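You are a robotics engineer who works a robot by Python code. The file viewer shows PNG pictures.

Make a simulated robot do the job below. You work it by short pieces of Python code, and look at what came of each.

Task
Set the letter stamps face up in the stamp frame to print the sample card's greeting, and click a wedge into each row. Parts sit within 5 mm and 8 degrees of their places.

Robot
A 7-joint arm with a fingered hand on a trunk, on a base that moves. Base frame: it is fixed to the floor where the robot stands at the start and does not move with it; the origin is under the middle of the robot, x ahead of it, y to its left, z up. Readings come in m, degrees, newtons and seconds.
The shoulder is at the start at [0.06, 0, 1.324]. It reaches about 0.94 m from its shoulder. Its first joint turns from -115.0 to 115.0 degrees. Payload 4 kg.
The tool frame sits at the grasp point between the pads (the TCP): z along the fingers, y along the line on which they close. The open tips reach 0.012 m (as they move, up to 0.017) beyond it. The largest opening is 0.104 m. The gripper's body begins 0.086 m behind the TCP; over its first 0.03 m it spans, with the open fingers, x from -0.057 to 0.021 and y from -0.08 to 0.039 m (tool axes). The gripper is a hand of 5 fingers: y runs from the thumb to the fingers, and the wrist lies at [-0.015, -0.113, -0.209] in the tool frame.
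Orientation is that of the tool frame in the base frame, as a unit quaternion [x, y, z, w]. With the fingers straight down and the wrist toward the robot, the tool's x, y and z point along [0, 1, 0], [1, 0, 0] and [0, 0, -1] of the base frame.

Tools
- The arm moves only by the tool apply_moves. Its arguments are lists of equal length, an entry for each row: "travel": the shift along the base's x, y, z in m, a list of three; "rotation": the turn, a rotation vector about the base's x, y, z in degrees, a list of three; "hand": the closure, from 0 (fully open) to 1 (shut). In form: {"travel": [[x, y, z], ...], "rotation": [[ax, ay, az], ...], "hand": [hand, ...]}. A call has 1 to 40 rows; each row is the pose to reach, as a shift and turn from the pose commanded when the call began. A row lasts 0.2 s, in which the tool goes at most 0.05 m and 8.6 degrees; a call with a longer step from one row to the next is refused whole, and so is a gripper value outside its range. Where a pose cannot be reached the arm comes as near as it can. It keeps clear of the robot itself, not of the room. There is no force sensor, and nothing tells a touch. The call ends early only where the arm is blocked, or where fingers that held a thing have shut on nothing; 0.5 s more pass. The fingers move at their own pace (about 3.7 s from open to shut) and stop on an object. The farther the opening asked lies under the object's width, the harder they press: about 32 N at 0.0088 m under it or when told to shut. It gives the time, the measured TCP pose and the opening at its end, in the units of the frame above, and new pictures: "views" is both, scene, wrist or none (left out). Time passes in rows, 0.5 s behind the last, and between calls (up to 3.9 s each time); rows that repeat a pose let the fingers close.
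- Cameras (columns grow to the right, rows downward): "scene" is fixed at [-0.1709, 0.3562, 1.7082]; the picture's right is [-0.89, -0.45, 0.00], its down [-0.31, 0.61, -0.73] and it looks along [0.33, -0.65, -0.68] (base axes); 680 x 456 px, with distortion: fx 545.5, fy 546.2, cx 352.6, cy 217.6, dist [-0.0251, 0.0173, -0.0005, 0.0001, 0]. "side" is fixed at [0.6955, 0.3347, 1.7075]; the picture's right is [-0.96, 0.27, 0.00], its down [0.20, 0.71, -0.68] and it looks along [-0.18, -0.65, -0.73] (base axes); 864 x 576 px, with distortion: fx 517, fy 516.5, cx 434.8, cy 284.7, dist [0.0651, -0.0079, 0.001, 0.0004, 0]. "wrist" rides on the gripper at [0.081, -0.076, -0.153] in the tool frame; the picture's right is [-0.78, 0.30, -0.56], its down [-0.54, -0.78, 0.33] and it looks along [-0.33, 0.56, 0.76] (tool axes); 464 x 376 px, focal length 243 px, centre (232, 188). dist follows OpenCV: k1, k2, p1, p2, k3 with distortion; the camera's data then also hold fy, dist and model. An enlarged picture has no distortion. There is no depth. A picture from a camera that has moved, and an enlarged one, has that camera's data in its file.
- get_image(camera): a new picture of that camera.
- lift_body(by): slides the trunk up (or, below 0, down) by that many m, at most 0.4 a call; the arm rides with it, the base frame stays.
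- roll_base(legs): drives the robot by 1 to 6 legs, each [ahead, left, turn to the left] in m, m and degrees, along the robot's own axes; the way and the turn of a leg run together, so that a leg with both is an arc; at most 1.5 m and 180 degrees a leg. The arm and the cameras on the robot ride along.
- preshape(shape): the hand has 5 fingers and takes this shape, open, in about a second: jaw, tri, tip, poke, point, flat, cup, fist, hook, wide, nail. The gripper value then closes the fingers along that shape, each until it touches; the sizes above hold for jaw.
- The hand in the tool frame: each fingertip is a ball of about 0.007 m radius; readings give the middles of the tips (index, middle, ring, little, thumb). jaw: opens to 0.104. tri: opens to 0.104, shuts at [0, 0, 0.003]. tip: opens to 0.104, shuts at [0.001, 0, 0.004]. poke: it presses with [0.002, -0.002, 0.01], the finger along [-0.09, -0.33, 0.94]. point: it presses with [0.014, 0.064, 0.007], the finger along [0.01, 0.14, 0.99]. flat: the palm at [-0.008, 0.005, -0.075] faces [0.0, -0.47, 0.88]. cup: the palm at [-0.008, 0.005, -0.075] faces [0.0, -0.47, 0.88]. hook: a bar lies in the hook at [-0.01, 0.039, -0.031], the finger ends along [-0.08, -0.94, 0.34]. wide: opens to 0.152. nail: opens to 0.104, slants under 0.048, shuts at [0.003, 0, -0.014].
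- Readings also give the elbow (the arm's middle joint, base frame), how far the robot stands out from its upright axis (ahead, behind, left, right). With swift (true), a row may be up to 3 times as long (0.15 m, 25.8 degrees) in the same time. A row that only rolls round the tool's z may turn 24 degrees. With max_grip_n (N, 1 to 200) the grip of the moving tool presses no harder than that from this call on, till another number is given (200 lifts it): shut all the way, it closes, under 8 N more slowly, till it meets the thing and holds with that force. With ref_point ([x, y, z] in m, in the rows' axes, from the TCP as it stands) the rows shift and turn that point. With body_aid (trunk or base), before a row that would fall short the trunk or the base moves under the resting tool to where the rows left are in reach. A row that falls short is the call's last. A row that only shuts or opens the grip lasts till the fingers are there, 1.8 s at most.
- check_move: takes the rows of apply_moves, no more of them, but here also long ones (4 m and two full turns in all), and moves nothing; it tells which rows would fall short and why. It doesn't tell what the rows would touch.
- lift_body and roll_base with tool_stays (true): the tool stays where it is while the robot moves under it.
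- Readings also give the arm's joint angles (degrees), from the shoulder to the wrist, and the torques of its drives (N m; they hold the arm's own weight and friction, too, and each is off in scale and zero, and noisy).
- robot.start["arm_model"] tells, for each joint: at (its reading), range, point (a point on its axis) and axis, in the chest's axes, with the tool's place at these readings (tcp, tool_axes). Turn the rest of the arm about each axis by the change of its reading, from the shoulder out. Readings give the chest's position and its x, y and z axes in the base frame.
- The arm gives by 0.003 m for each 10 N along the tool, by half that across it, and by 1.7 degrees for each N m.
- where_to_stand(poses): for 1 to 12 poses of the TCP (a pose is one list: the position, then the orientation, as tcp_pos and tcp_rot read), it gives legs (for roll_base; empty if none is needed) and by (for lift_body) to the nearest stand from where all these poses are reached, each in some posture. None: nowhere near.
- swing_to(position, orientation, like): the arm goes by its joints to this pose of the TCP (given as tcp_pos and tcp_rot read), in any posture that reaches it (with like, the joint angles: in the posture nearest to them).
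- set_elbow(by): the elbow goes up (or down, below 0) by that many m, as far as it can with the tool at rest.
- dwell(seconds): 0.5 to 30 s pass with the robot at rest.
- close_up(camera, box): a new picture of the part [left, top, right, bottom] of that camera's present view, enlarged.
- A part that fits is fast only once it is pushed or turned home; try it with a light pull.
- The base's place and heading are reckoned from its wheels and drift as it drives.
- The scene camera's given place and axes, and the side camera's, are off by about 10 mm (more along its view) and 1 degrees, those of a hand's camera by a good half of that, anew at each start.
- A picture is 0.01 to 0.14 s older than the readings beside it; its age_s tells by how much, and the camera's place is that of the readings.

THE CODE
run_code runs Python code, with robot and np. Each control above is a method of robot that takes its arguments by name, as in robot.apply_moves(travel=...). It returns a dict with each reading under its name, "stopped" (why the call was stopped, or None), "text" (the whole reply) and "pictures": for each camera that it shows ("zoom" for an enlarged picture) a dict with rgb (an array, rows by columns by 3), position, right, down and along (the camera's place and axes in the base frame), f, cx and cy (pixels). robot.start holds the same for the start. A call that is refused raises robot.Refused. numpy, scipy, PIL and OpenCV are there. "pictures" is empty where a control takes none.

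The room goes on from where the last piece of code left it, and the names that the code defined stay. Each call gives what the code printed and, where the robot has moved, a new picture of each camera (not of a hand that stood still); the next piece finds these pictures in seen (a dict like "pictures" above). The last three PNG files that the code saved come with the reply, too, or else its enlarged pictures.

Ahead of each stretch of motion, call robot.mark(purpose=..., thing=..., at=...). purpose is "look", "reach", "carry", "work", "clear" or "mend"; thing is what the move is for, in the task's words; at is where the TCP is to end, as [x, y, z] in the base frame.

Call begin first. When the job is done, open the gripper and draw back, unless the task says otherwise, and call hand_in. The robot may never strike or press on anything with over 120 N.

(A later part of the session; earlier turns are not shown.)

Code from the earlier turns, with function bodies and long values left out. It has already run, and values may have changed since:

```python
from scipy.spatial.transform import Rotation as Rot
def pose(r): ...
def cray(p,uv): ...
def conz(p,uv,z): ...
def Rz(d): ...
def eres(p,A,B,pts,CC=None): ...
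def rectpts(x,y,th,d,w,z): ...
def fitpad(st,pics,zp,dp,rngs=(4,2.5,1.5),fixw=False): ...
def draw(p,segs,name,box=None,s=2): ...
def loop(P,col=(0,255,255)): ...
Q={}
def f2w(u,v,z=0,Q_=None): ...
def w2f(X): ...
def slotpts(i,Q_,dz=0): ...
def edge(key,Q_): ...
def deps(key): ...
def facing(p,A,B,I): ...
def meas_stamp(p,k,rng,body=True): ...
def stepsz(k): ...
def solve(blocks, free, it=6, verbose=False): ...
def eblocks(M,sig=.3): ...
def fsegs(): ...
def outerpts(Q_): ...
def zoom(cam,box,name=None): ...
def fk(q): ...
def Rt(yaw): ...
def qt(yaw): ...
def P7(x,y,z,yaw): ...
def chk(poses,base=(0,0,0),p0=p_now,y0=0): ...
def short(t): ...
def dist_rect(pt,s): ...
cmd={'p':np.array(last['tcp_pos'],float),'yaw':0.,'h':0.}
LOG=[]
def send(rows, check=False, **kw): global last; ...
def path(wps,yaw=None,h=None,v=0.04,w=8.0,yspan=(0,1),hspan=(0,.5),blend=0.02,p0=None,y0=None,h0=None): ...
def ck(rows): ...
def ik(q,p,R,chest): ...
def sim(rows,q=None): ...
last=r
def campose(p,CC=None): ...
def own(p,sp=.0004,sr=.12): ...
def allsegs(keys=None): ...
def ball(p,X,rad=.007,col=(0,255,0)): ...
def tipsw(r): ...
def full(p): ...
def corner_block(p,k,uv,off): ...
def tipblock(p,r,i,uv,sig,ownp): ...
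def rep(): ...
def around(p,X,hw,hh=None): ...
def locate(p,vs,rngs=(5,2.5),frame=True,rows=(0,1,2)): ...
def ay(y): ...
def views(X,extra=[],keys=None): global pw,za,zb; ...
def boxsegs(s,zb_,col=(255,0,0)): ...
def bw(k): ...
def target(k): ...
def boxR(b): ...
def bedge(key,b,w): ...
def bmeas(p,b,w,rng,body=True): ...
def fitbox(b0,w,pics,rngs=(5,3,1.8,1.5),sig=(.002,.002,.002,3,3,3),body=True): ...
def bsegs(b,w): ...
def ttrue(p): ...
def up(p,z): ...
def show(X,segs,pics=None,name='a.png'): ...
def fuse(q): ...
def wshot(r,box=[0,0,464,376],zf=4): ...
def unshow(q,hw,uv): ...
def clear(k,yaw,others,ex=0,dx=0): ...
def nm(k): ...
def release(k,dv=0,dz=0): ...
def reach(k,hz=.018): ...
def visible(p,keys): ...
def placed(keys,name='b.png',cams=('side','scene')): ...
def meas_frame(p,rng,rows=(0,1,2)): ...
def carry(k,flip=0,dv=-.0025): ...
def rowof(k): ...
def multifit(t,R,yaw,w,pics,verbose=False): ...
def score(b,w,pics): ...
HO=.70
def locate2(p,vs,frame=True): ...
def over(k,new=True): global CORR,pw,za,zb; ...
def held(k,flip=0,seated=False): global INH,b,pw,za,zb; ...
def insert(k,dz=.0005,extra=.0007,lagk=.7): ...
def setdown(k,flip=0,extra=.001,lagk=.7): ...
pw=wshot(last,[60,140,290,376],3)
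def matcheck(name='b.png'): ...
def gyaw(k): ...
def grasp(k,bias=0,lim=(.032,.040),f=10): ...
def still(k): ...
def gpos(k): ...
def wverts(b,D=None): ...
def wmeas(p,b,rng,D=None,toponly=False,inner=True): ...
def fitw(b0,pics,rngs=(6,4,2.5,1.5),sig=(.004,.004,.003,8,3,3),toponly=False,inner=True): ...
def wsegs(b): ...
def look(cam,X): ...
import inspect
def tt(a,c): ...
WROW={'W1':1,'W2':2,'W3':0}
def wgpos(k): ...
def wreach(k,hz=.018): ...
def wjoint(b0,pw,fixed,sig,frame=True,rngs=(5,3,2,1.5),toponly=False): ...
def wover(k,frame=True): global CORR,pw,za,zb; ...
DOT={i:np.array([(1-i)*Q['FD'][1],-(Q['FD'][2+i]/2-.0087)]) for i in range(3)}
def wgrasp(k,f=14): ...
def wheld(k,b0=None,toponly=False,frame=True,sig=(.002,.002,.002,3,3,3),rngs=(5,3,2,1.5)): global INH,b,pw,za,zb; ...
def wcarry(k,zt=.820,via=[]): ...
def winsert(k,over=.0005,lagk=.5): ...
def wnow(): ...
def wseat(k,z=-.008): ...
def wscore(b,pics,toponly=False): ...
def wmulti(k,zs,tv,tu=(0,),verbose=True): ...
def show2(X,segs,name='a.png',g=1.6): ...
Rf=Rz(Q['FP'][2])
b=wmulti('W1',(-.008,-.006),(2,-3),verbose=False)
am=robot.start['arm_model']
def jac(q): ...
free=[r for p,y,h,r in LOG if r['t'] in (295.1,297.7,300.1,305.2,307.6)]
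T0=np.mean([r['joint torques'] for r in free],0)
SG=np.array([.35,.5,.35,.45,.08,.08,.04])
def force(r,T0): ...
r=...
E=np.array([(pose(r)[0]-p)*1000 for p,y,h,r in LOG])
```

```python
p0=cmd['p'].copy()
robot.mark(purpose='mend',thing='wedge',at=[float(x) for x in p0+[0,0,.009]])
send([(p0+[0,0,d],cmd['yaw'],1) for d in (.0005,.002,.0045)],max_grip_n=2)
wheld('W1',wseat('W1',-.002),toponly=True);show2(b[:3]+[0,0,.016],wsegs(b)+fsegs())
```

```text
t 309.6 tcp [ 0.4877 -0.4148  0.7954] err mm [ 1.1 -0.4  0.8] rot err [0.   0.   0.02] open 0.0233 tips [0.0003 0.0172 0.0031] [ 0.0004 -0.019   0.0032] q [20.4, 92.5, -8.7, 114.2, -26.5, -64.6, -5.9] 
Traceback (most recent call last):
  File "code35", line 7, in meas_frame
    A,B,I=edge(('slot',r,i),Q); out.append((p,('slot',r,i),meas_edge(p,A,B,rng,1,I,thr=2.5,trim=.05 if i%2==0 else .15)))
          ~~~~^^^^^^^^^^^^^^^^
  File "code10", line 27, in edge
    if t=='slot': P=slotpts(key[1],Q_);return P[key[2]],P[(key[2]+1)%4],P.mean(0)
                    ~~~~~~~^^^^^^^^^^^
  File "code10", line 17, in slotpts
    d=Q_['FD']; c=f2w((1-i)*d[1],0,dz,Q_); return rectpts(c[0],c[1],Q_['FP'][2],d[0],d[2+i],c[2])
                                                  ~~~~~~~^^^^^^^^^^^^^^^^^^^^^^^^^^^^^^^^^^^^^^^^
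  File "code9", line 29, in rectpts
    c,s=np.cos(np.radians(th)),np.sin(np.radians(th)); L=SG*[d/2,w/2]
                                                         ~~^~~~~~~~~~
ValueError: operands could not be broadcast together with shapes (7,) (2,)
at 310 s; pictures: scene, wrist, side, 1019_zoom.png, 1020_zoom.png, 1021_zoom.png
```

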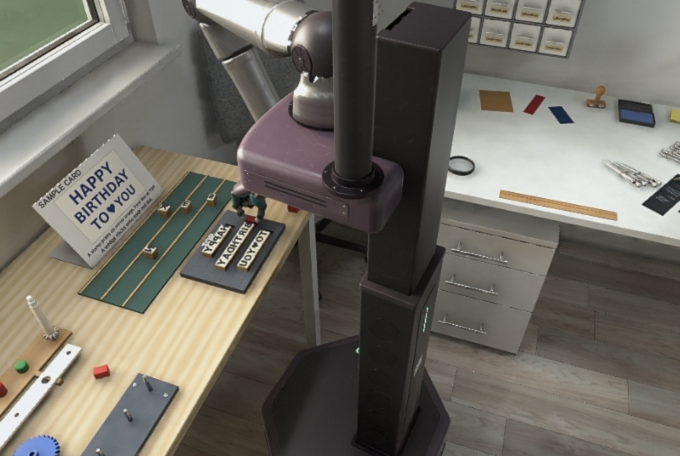

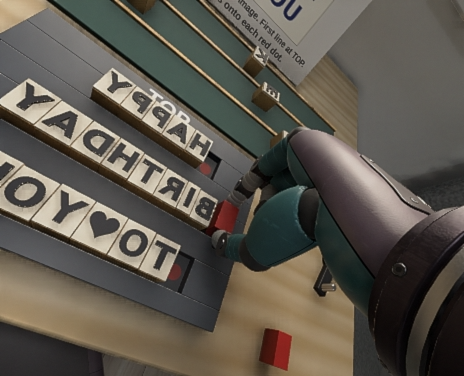

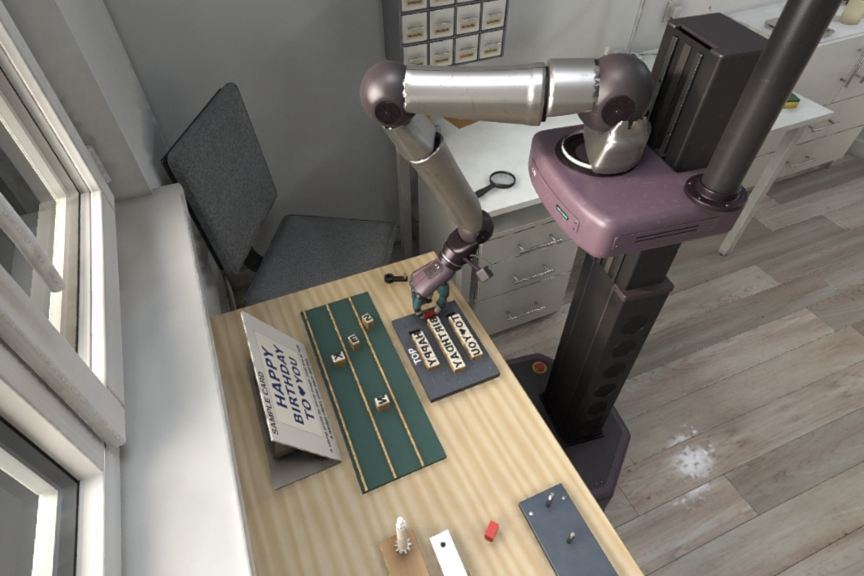

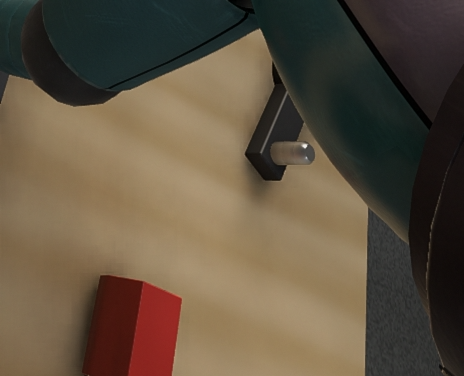

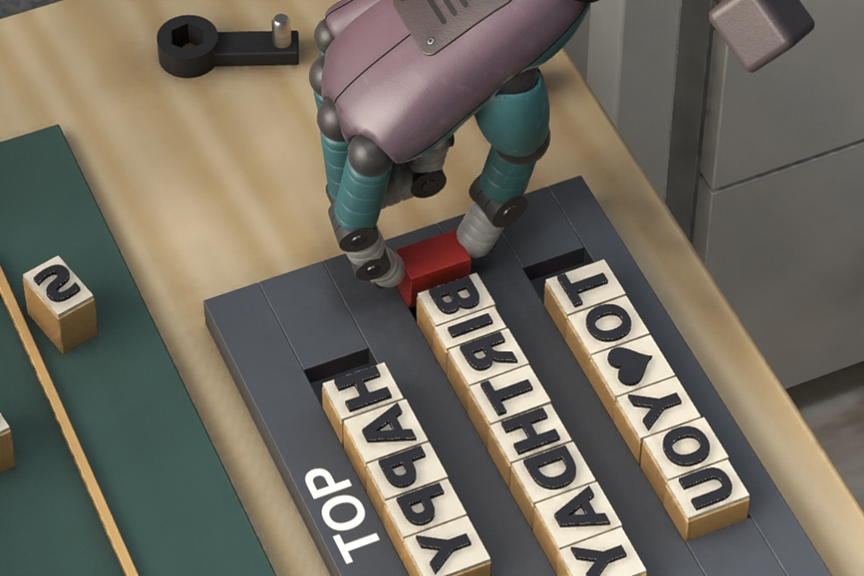

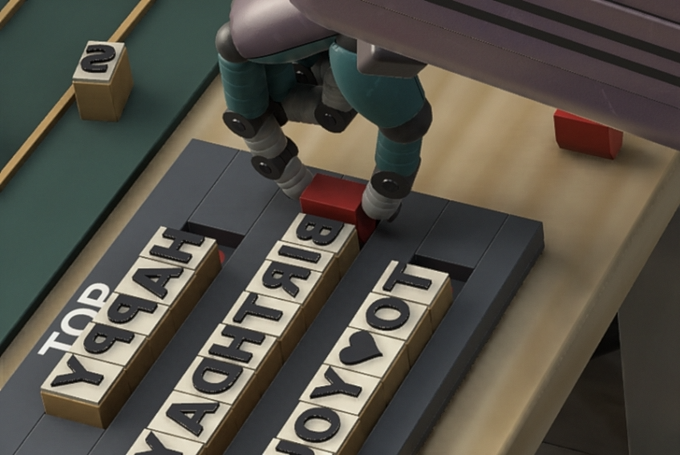

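```python
import linecache
SGT=SG.copy()
def force(r,T0):
    J=jac(r['joint angles']);return np.linalg.lstsq(J/SGT[:,None],(np.array(r['joint torques'])-T0)/SGT,rcond=None)[0]
L9=[l for l in linecache.getlines('code9') if 'SG' in l];print(L9)
for l in L9:
    if l.startswith('SG='): exec(l)
print(SG)
import re
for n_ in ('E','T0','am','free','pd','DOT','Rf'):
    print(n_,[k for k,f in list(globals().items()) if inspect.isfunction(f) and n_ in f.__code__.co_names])
wheld('W1',wseat('W1',-.002),toponly=True);show2(b[:3]+[0,0,.016],wsegs(b)+fsegs())
```

```text
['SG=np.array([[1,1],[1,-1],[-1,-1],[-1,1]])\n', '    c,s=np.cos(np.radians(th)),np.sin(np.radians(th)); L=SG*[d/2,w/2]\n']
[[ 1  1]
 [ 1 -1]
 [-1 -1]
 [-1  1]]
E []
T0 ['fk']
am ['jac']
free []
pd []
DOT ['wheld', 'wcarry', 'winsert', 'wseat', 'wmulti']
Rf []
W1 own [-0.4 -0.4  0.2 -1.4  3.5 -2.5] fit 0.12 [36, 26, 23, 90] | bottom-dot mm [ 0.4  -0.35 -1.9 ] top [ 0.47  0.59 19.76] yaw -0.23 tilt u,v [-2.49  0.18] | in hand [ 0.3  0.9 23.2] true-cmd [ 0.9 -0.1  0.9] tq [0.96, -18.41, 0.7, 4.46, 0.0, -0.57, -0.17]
at 310 s; pictures: a.png
```

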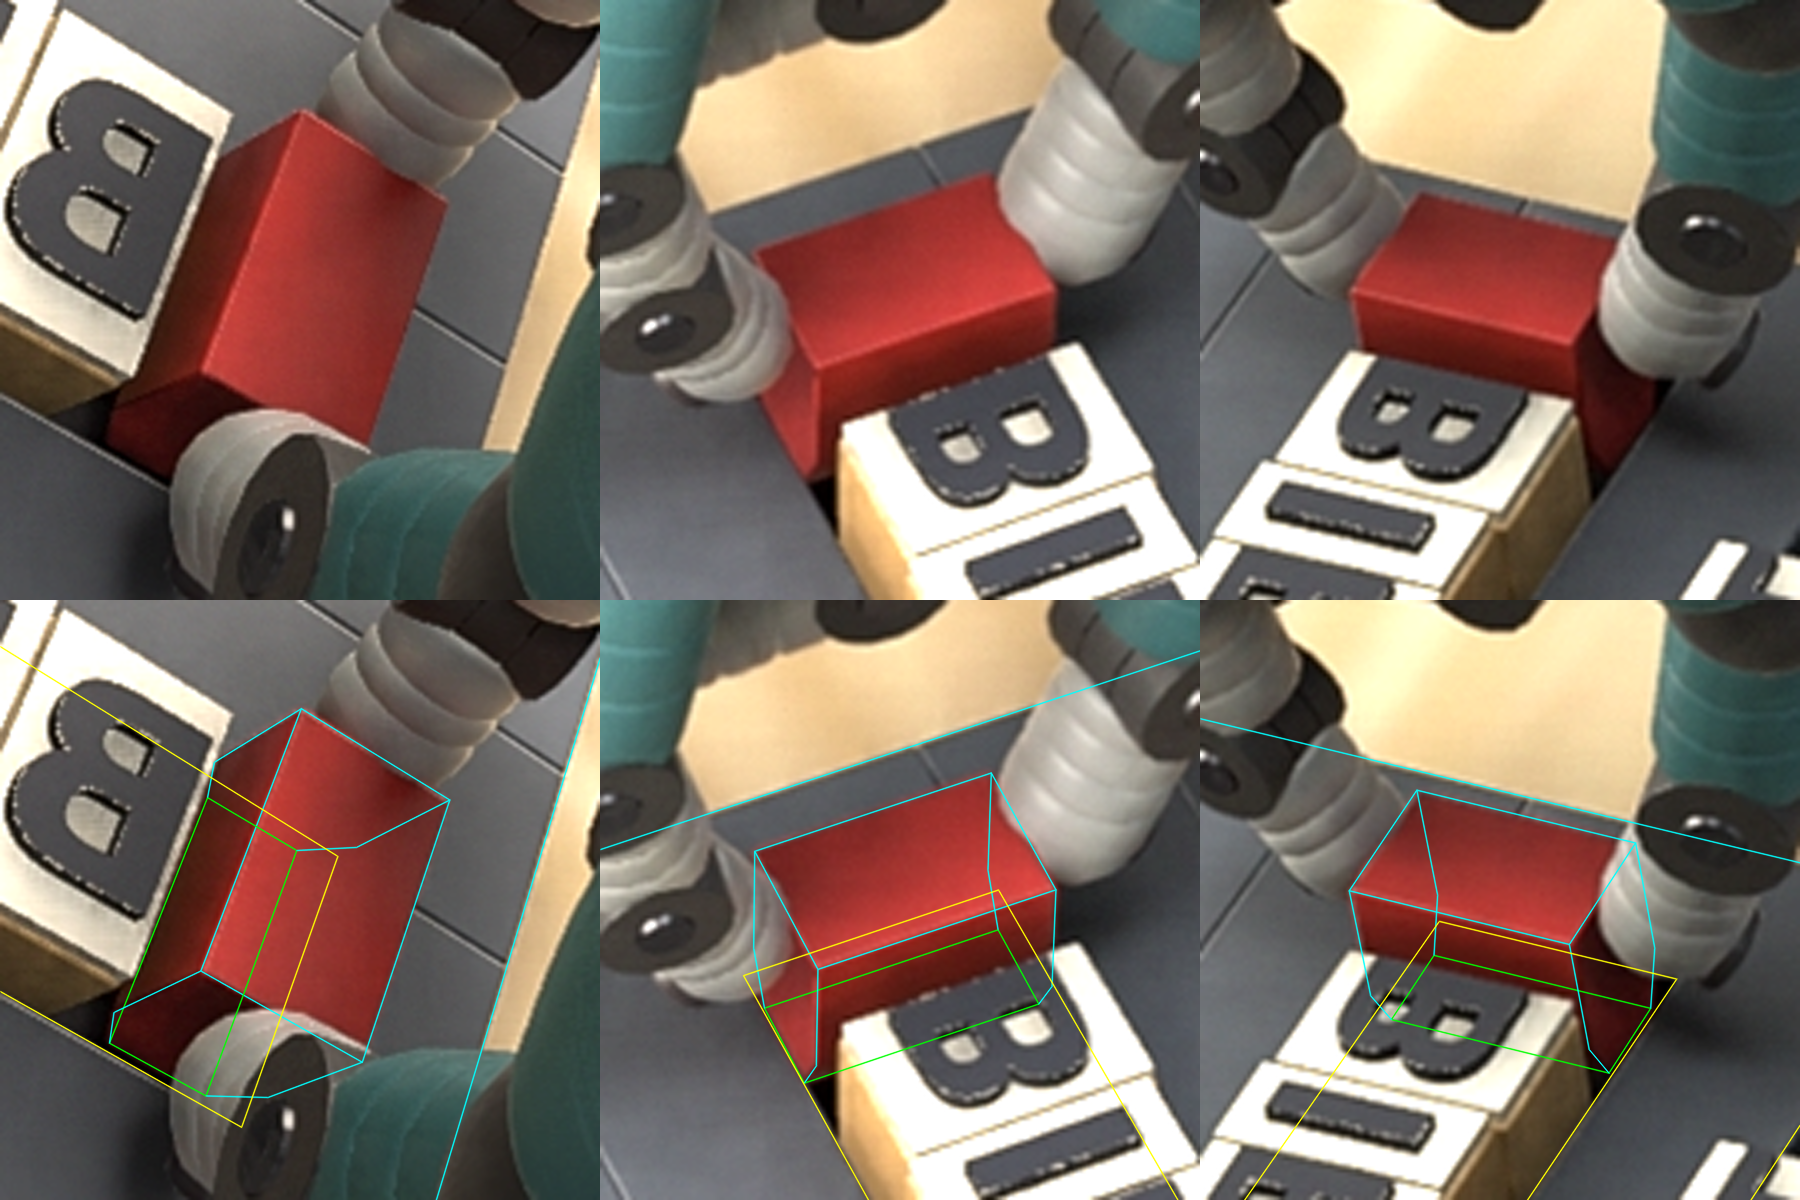

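```python
TF=T0.copy()
p0=cmd['p'].copy()
send([(p0+Rf@[-.0002,0,d],cmd['yaw'],1) for d in (.001,.003,.005)],max_grip_n=16)
wheld('W1',wseat('W1',.0025));show2(b[:3]+[0,0,.014],wsegs(b)+fsegs())
```

```text
t 310.7 tcp [ 0.4871 -0.4139  0.7996] err mm [0.7 0.5 0. ] rot err [0.08 0.09 0.02] open 0.0218 tips [0.0012 0.0189 0.0039] [-0.0006 -0.0162  0.002 ] q [20.4, 91.9, -8.8, 114.9, -26.6, -64.8, -5.9] 
W1 own [-0.1 -0.4 -0.3 -2.3  2.4 -1.8] fit 0.18 [42, 27, 26, 95] | bottom-dot mm [-0.05  0.41  1.8 ] top [ 0.67  1.02 23.46] yaw 3.03 tilt u,v [-1.63  1.9 ] | in hand [ 0.9  1.  23.3] true-cmd [ 0.5  0.  -0.3] tq [1.47, -18.94, 0.52, 5.47, -0.18, -0.59, -0.16]
at 311 s; pictures: scene, wrist, side, a.png
```

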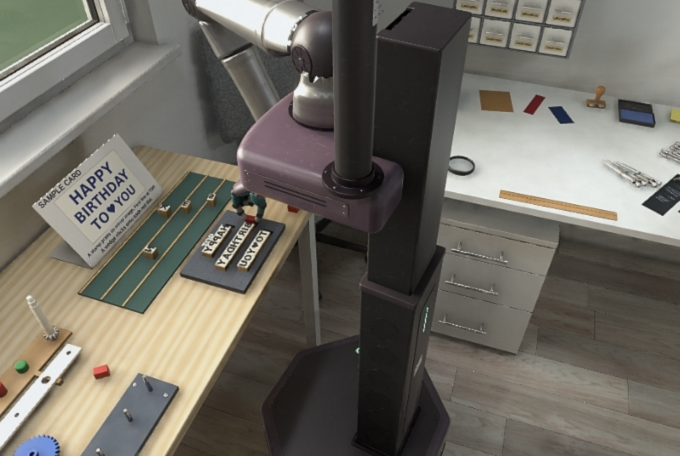

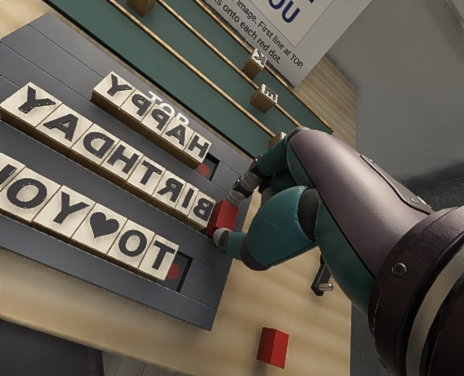

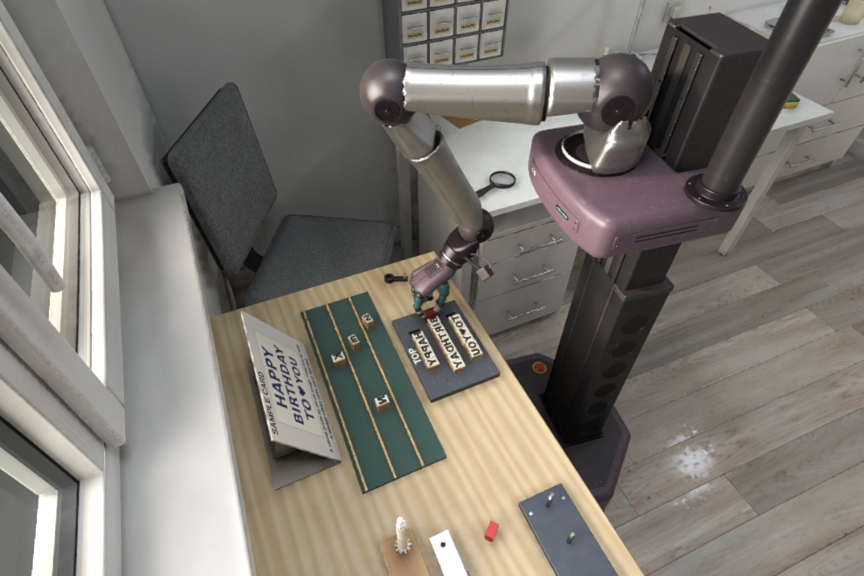

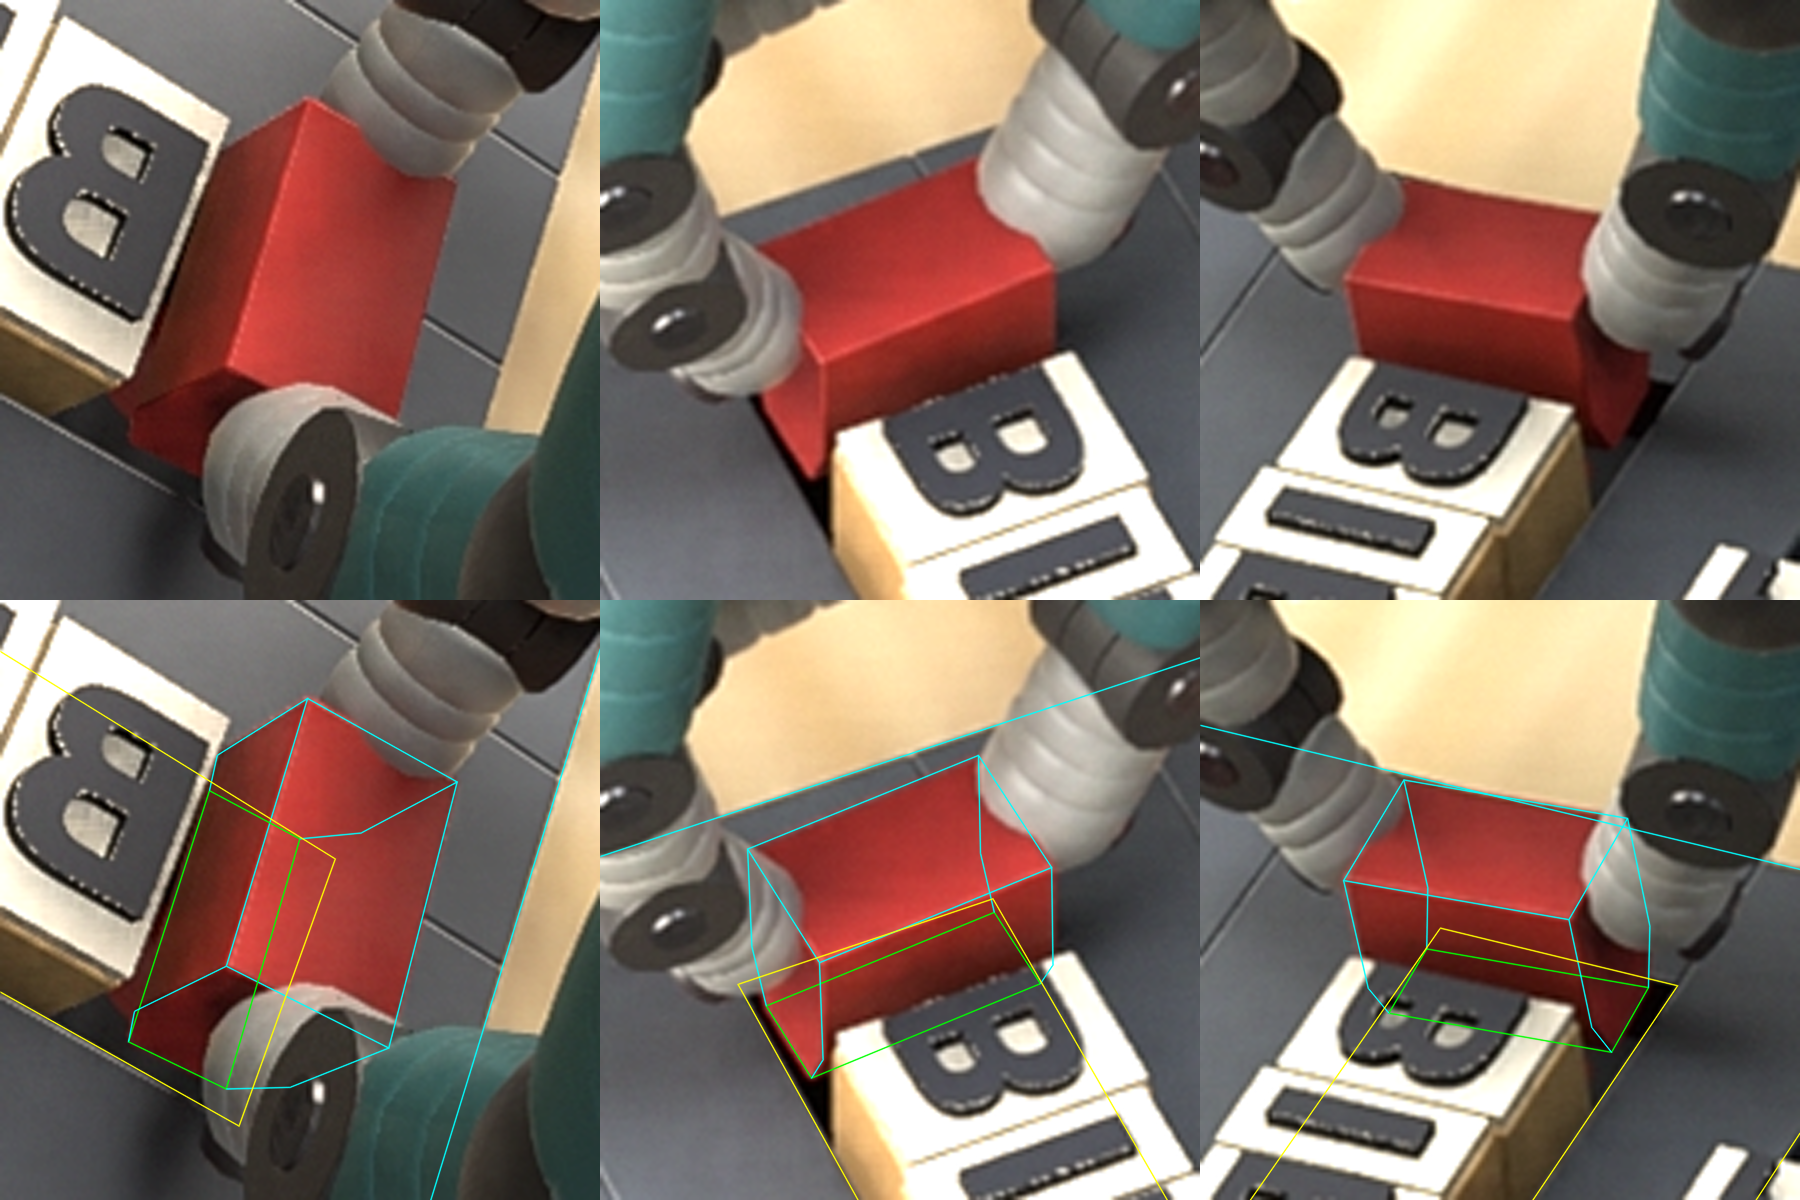

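```python
def wenter(k,du=None,depth=.002):
    u,v=DOT[WROW[k]];l=w2f(b[:3]);lag=Rf.T@(ttrue(pw)[0]-cmd['p'])
    if du is None: du=u-l[0]+.5*(lag[0]-.0004)
    dv=v-l[1]+.5*(lag[1]+.0006)+.0003;zf=-l[2]-depth+(lag[2]-.0012);p0=cmd['p'].copy()
    assert abs(du)<.003 and abs(dv)<.003
    robot.mark(purpose='carry',thing='wedge',at=[float(x) for x in f2w(u,v,.014)])
    zs=[zf*.3,zf*.62,zf] if zf>-.006 else [zf*.3,zf*.52,zf*.74,zf]
    send([(p0+Rf@[du,dv,z],cmd['yaw'],1) for z in zs])
    wheld(k,wseat(k,-.001));print('force',np.round(force(last,TF),1))
    tl=Rf.T@np.r_[b[4:],0]
    return w2f(b[:3])[2]<-.0005 and abs(tl[1])<3.5 and abs(w2f(b[:3])[0]-u)<.0011
def wpress(k,over=.0075):
    u,v=DOT[WROW[k]];l=w2f(b[:3]);top=w2f(wverts(b)[0].mean(0));lag=Rf.T@(ttrue(pw)[0]-cmd['p']);p0=cmd['p'].copy()
    du=(u-(l[0]+top[0])/2)*.7;dv=v-(l[1]+top[1])/2+.0002;zf=-l[2]-.0094+(lag[2]-.001);y=cmd['yaw']+.8*(Q['FP'][2]-b[3])
    robot.mark(purpose='work',thing='wedge',at=[float(x) for x in p0+Rf@[du,dv,zf]])
    send([(p0+Rf@[du,dv,z],y,1) for z in (zf*.35,zf*.8,zf-over*.35,zf-over*.75,zf-over)])
    wheld(k,wseat(k,-.009),toponly=True);print('force',np.round(force(last,TF),1));show2(b[:3]+[0,0,.018],wsegs(b)+fsegs())
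if wenter('W1',du=-.0001): wpress('W1')
```

```text
t 311.8 tcp [ 0.4874 -0.4144  0.7949] err mm [ 1.1 -0.1  0.6] rot err [0.08 0.09 0.02] open 0.0218 tips [0.0012 0.0189 0.0039] [ 0.0001 -0.0171  0.0026] q [20.4, 92.7, -8.7, 114.0, -26.5, -64.7, -5.9] 
W1 own [-0.8  0.4 -0.5 -2.6  3.4 -2.8] fit 0.19 [31, 20, 16, 88] | bottom-dot mm [ 0.51 -2.48 -2.76] top [ 0.94  1.86 18.48] yaw 2.06 tilt u,v [-11.54   1.14] | in hand [-1.9  1.3 23. ] true-cmd [ 0.9 -0.1  0.2] tq [1.4, -18.64, 0.57, 4.78, -0.19, -0.6, -0.08]
force [-0.2  0.5  0.6]
t 313.2 tcp [ 0.487  -0.4155  0.7868] err mm [ 1.3 -1.6  7.4] rot err [ 0.17 -0.15 -0.04] open 0.0226 tips [0.0008 0.0176 0.0041] [ 0.0004 -0.0179  0.0024] q [20.8, 94.1, -8.0, 112.9, -24.9, -65.0, -5.8] 
W1 own [-0.3  0.3  0.5 -2.7  2.6 -2.3] fit 0.12 [30, 21, 17, 88] | bottom-dot mm [-0.08 -0.4  -9.61] top [ 0.16  0.22 12.06] yaw 0.13 tilt u,v [-1.65  0.63] | in hand [ 0.8  0.9 22.4] true-cmd [ 1.2 -1.3  7.6] tq [0.42, -12.65, 1.0, 3.59, -0.17, 1.36, -0.28]
force [  0.8   2.1 -19. ]
at 313 s; pictures: scene, wrist, side, a.png
```

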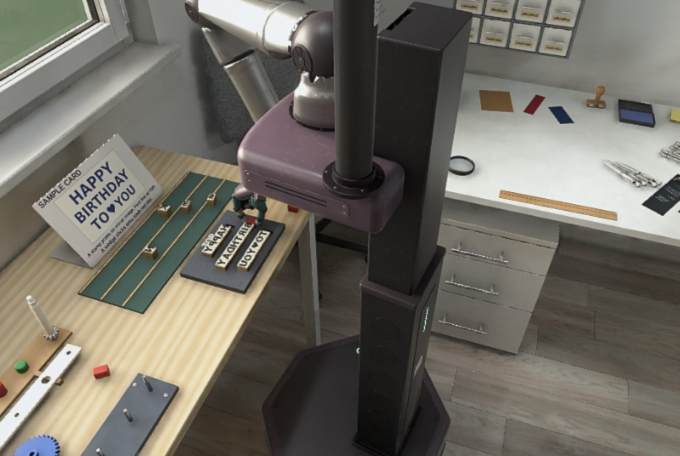

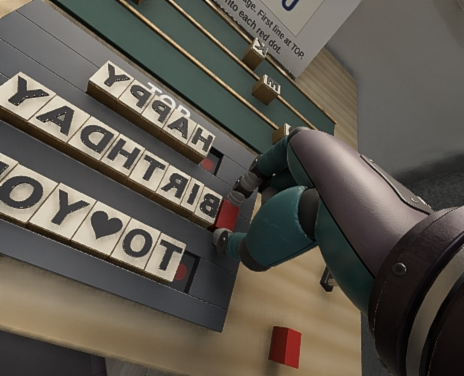

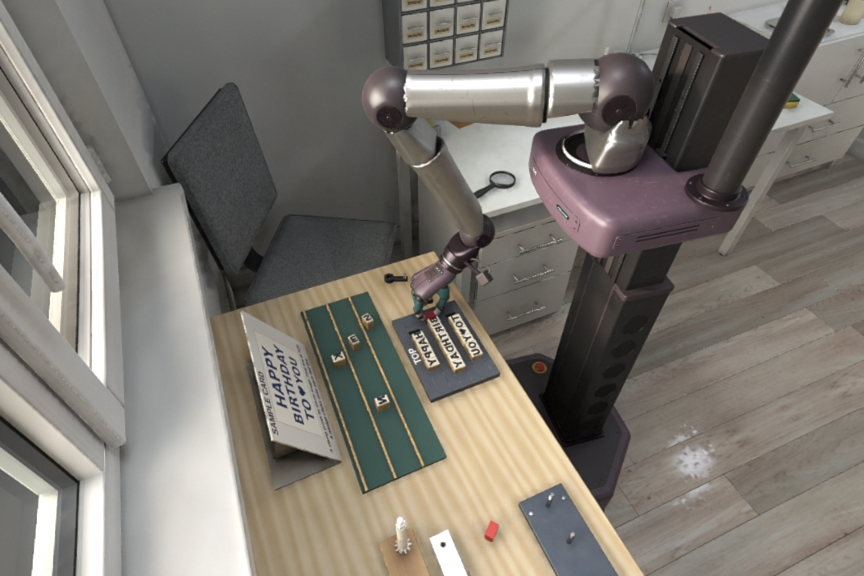

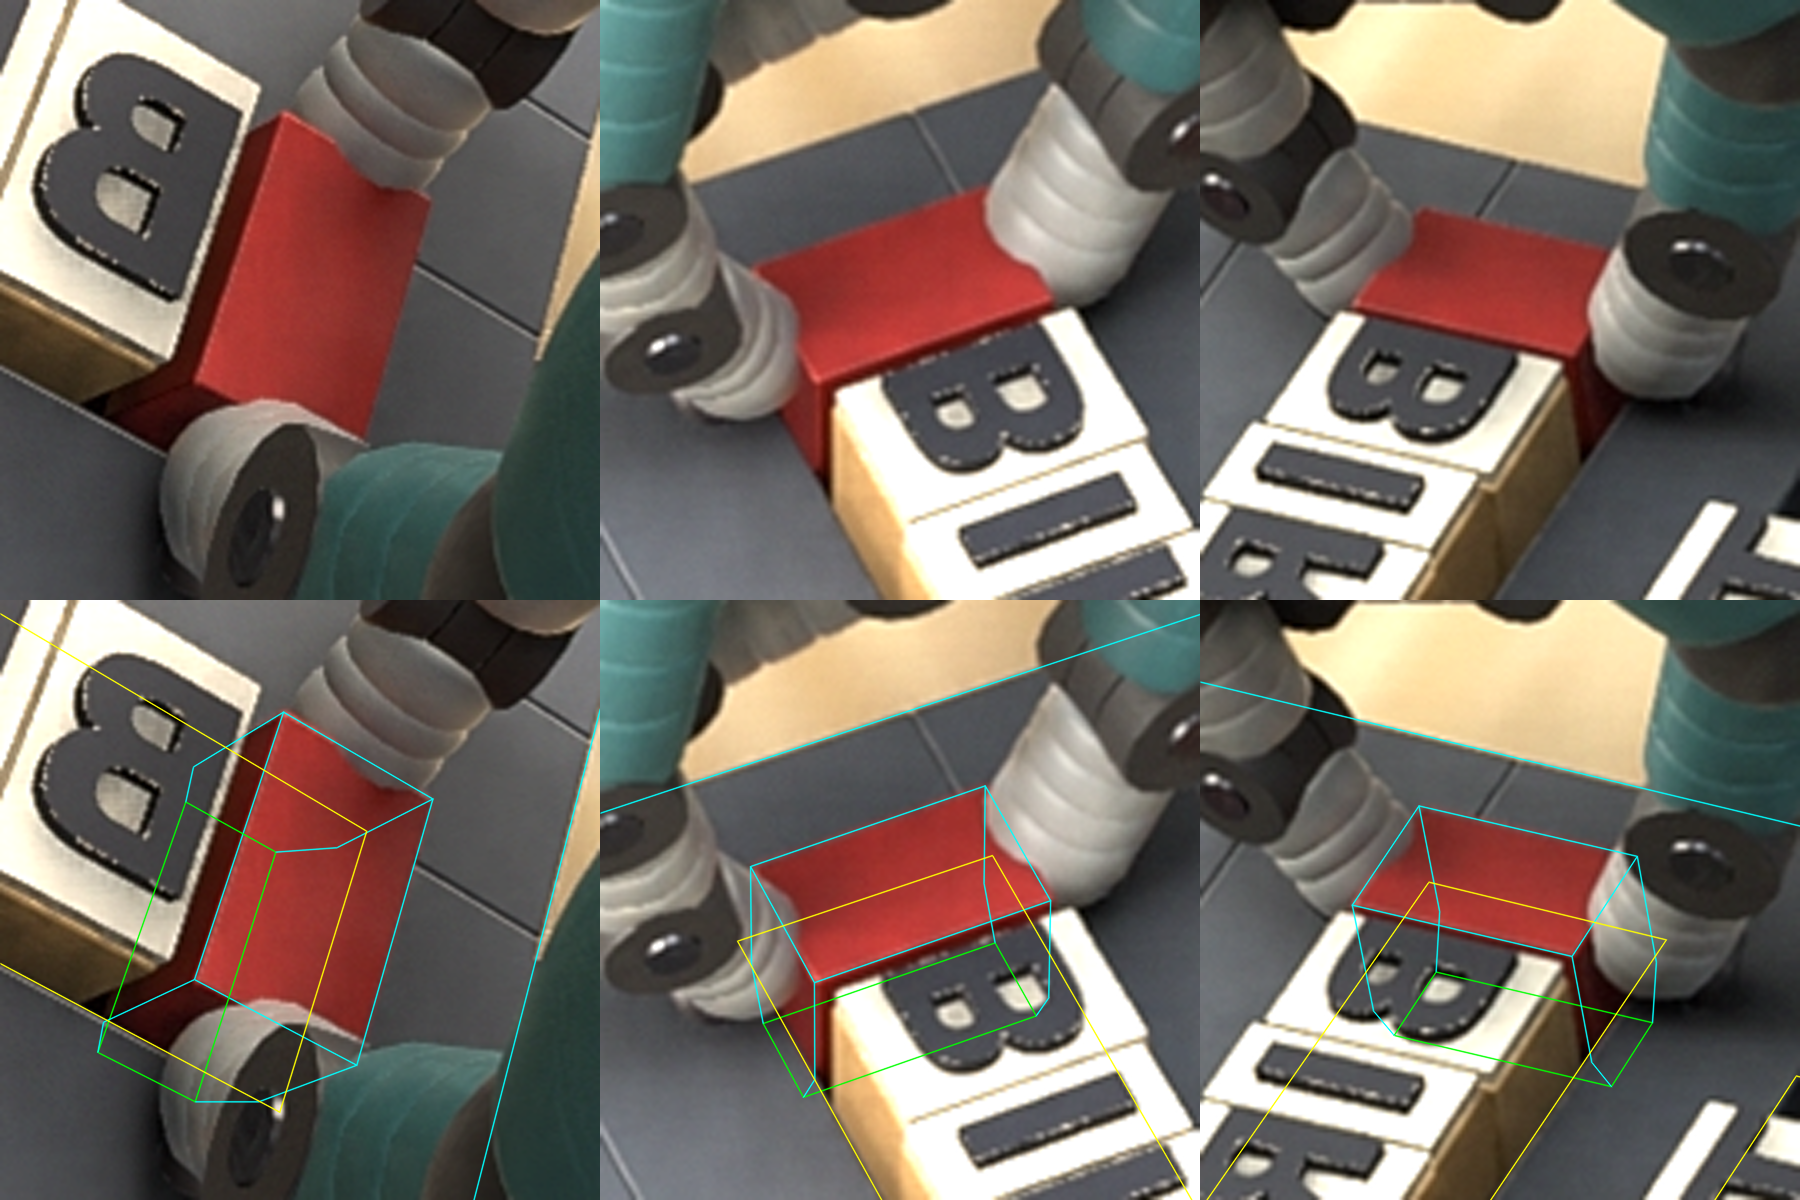

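```python
def wpull(k,g=2,dz=.0028):
    t,R=ttrue(pw);p0=cmd['p'].copy();zn=t[2]+.0006-.0008
    robot.mark(purpose='work',thing='wedge',at=[float(x) for x in up(p0,zn+dz)])
    send([(up(p0,z),cmd['yaw'],1) for z in ((p0[2]+zn)/2,zn-.001)],max_grip_n=g)
    wheld(k,b,toponly=True);print('force',np.round(force(last,TF),1))
    send([(up(p0,z),cmd['yaw'],1) for z in (zn+.0003,zn+dz/2,zn+dz)])
    wheld(k,b,toponly=True);print('force',np.round(force(last,TF),1));show2(b[:3]+[0,0,.018],wsegs(b)+fsegs())
wpull('W1')
```

```text
t 314.3 tcp [ 0.4873 -0.415   0.7873] err mm [ 1.6 -1.1  1.5] rot err [ 0.01 -0.16 -0.04] open 0.0238 tips [0.0008 0.0176 0.0041] [-0.0007 -0.0191  0.0029] q [20.7, 93.9, -8.0, 113.1, -24.8, -64.8, -5.8] 
W1 own [-0.3  0.1 -0.1 -2.5  2.  -1.3] fit 0.12 [34, 21, 18, 87] | bottom-dot mm [-0.27 -0.22 -9.46] top [-0.01  0.22 12.22] yaw 0.05 tilt u,v [-1.17  0.68] | in hand [ 0.7  0.1 22.4] true-cmd [ 1.8 -0.9  1.4] tq [0.58, -16.12, 1.06, 5.43, -0.13, 0.01, -0.2]
force [-0.5  1.  -4.8]
t 315.2 tcp [ 0.4871 -0.4141  0.7883] err mm [ 1.4 -0.2 -1.3] rot err [0.15 0.17 0.12] open 0.0234 tips [0.0004 0.0189 0.0038] [-0.0007 -0.0191  0.0029] q [20.6, 93.6, -8.0, 113.5, -24.7, -64.8, -5.9] 
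W1 own [-0.8 -0.3  1.  -2.3  1.8 -3.2] fit 0.12 [33, 24, 19, 90] | bottom-dot mm [-0.17 -0.29 -9.52] top [-0.1   0.18 12.16] yaw 0.15 tilt u,v [-1.23  0.19] | in hand [-0.   1.5 24.2] true-cmd [ 0.6 -0.4 -0.6] tq [0.75, -18.95, 0.97, 7.02, -0.23, -0.46, -0.17]
force [-2.5  0.6  3.9]
at 315 s; pictures: scene, wrist, side, a.png
```

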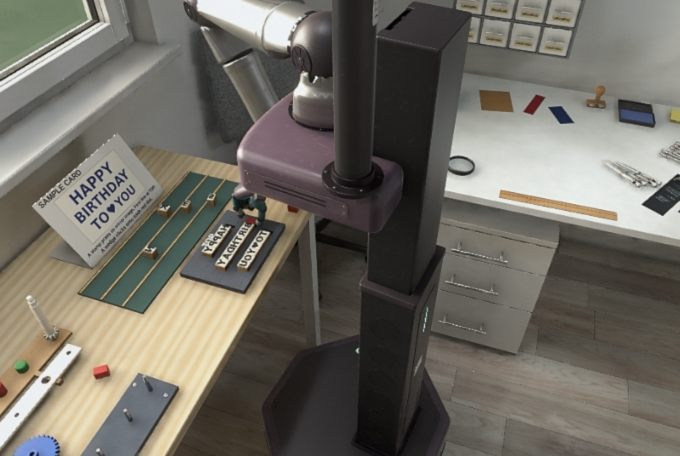

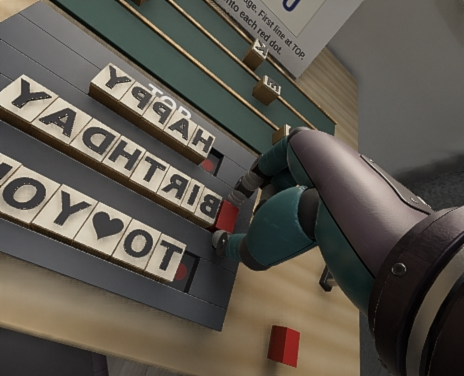

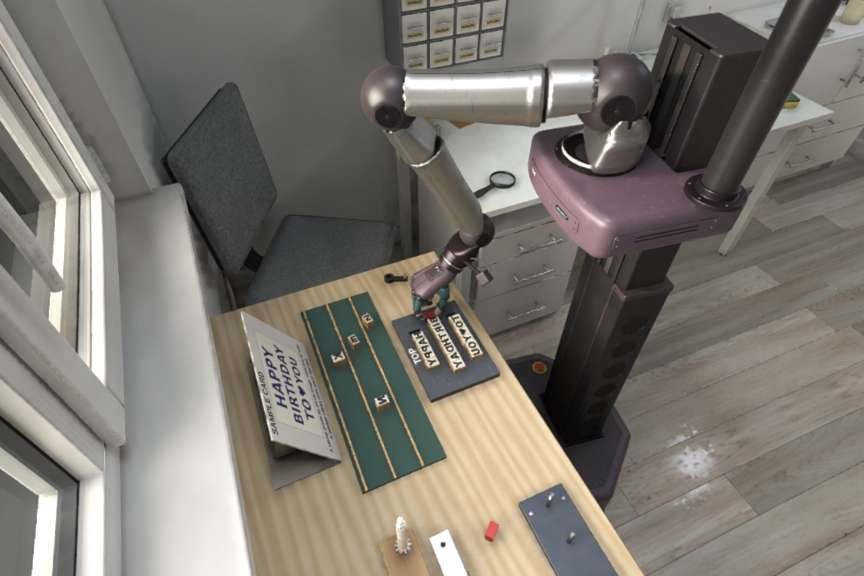

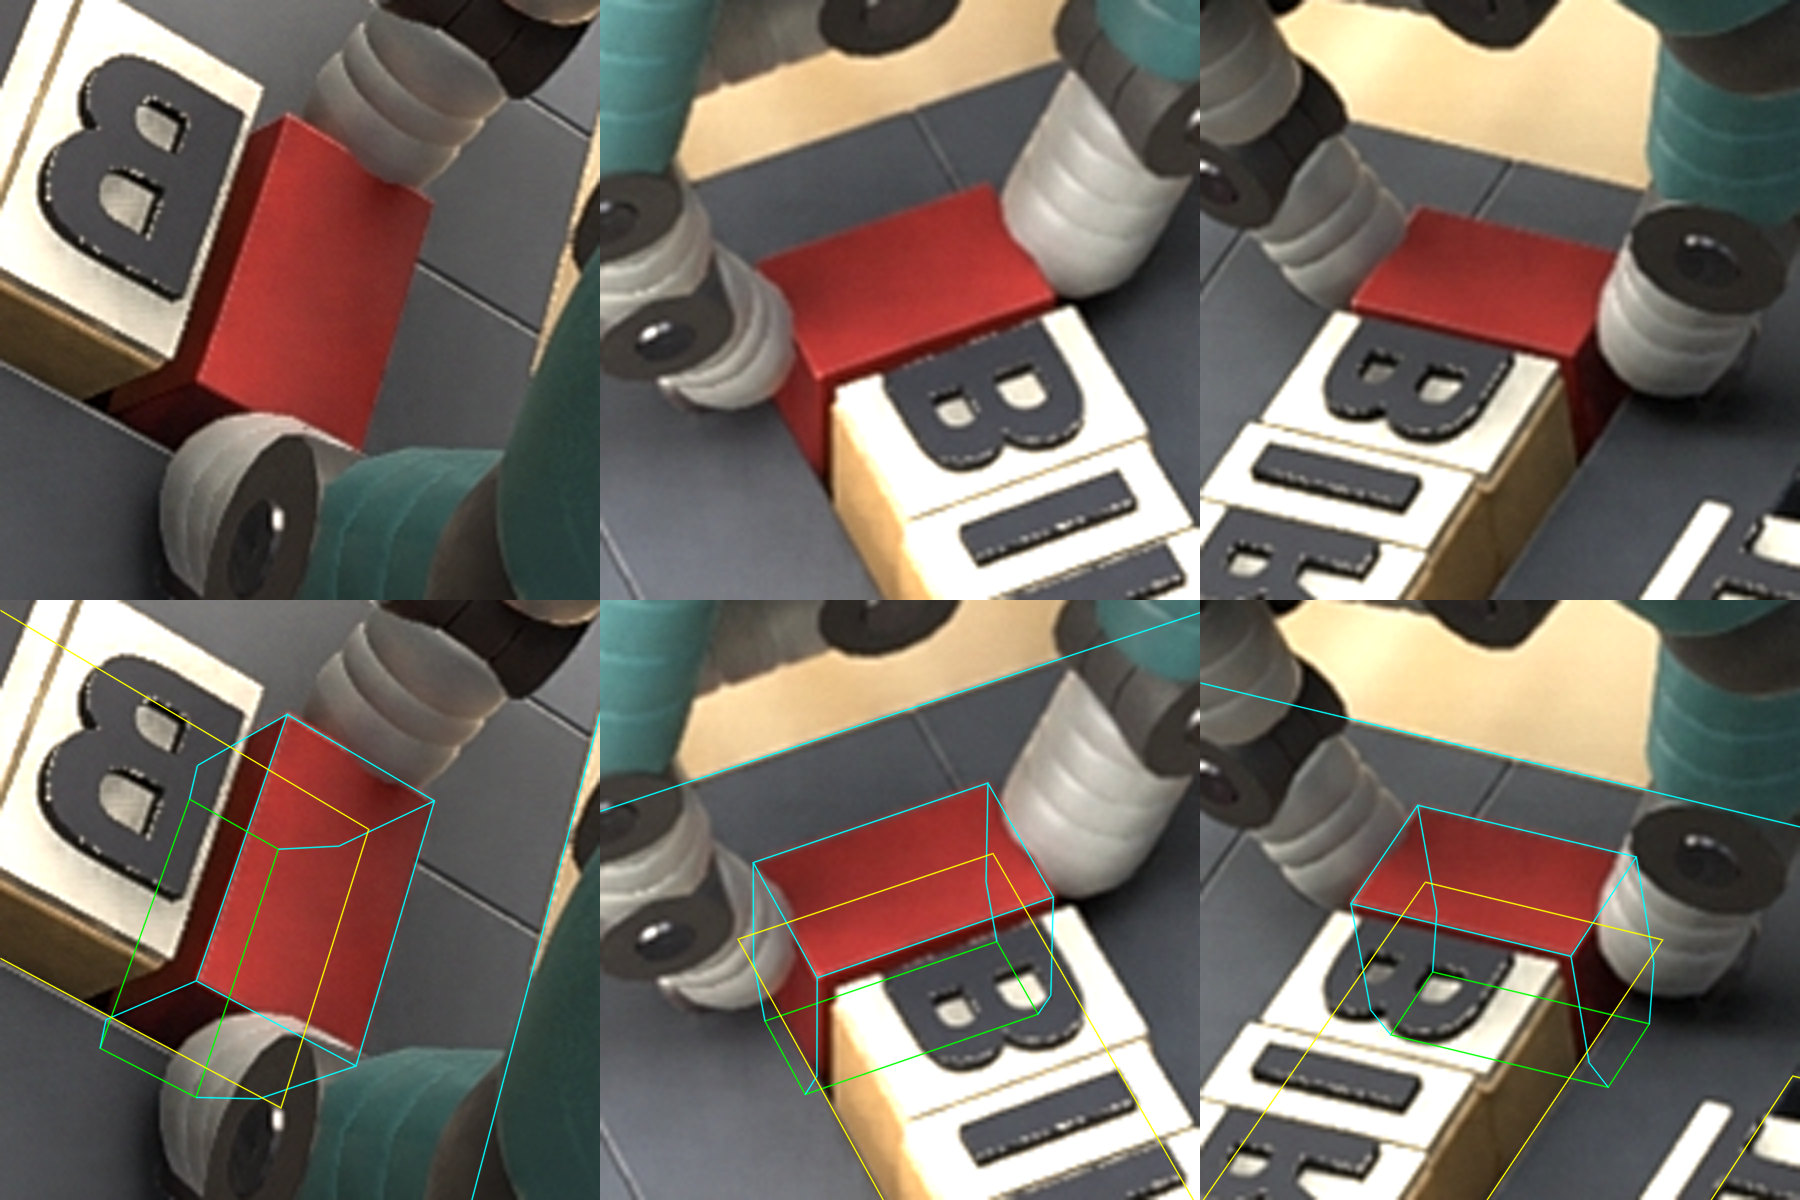

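```python
WPL={'W1':b.copy()}
def wrelease():
    robot.mark(purpose='clear',thing='wedge',at=[float(x) for x in cmd['p']])
    send([(cmd['p'],cmd['yaw'],HO)])
wrelease();WG=.0235
wreach('W2');wover('W2')
```

```text
t 316.7 tcp [ 0.486  -0.4142  0.7895] err mm [ 0.3 -0.3 -0.1] rot err [0.15 0.17 0.12] open 0.0302 tips [-0.0003  0.0229  0.0046] [ 0.001  -0.0235  0.003 ] q [20.7, 93.5, -8.0, 113.7, -24.8, -64.8, -5.9] 
t 319.0 tcp [ 0.4313 -0.518   0.8025] err mm [ 1.1 -0.1  1.4] rot err [ 0.07  0.09 -0.05] open 0.0302 tips [-0.0003  0.0229  0.0046] [ 0.001  -0.0235  0.003 ] q [32.8, 93.3, -22.1, 110.6, -44.9, -69.3, -0.1] 
W2 moved [-0.26 -0.13 -0.06] -0.11 e 0.18 [56, 46, 26, 60] own [-0.6 -0.7  0.7  1.  -4.1 -2.1] true-cmd [ 0.6 -0.6  1.6]
at 319 s; pictures: scene, wrist, side, a.png
```

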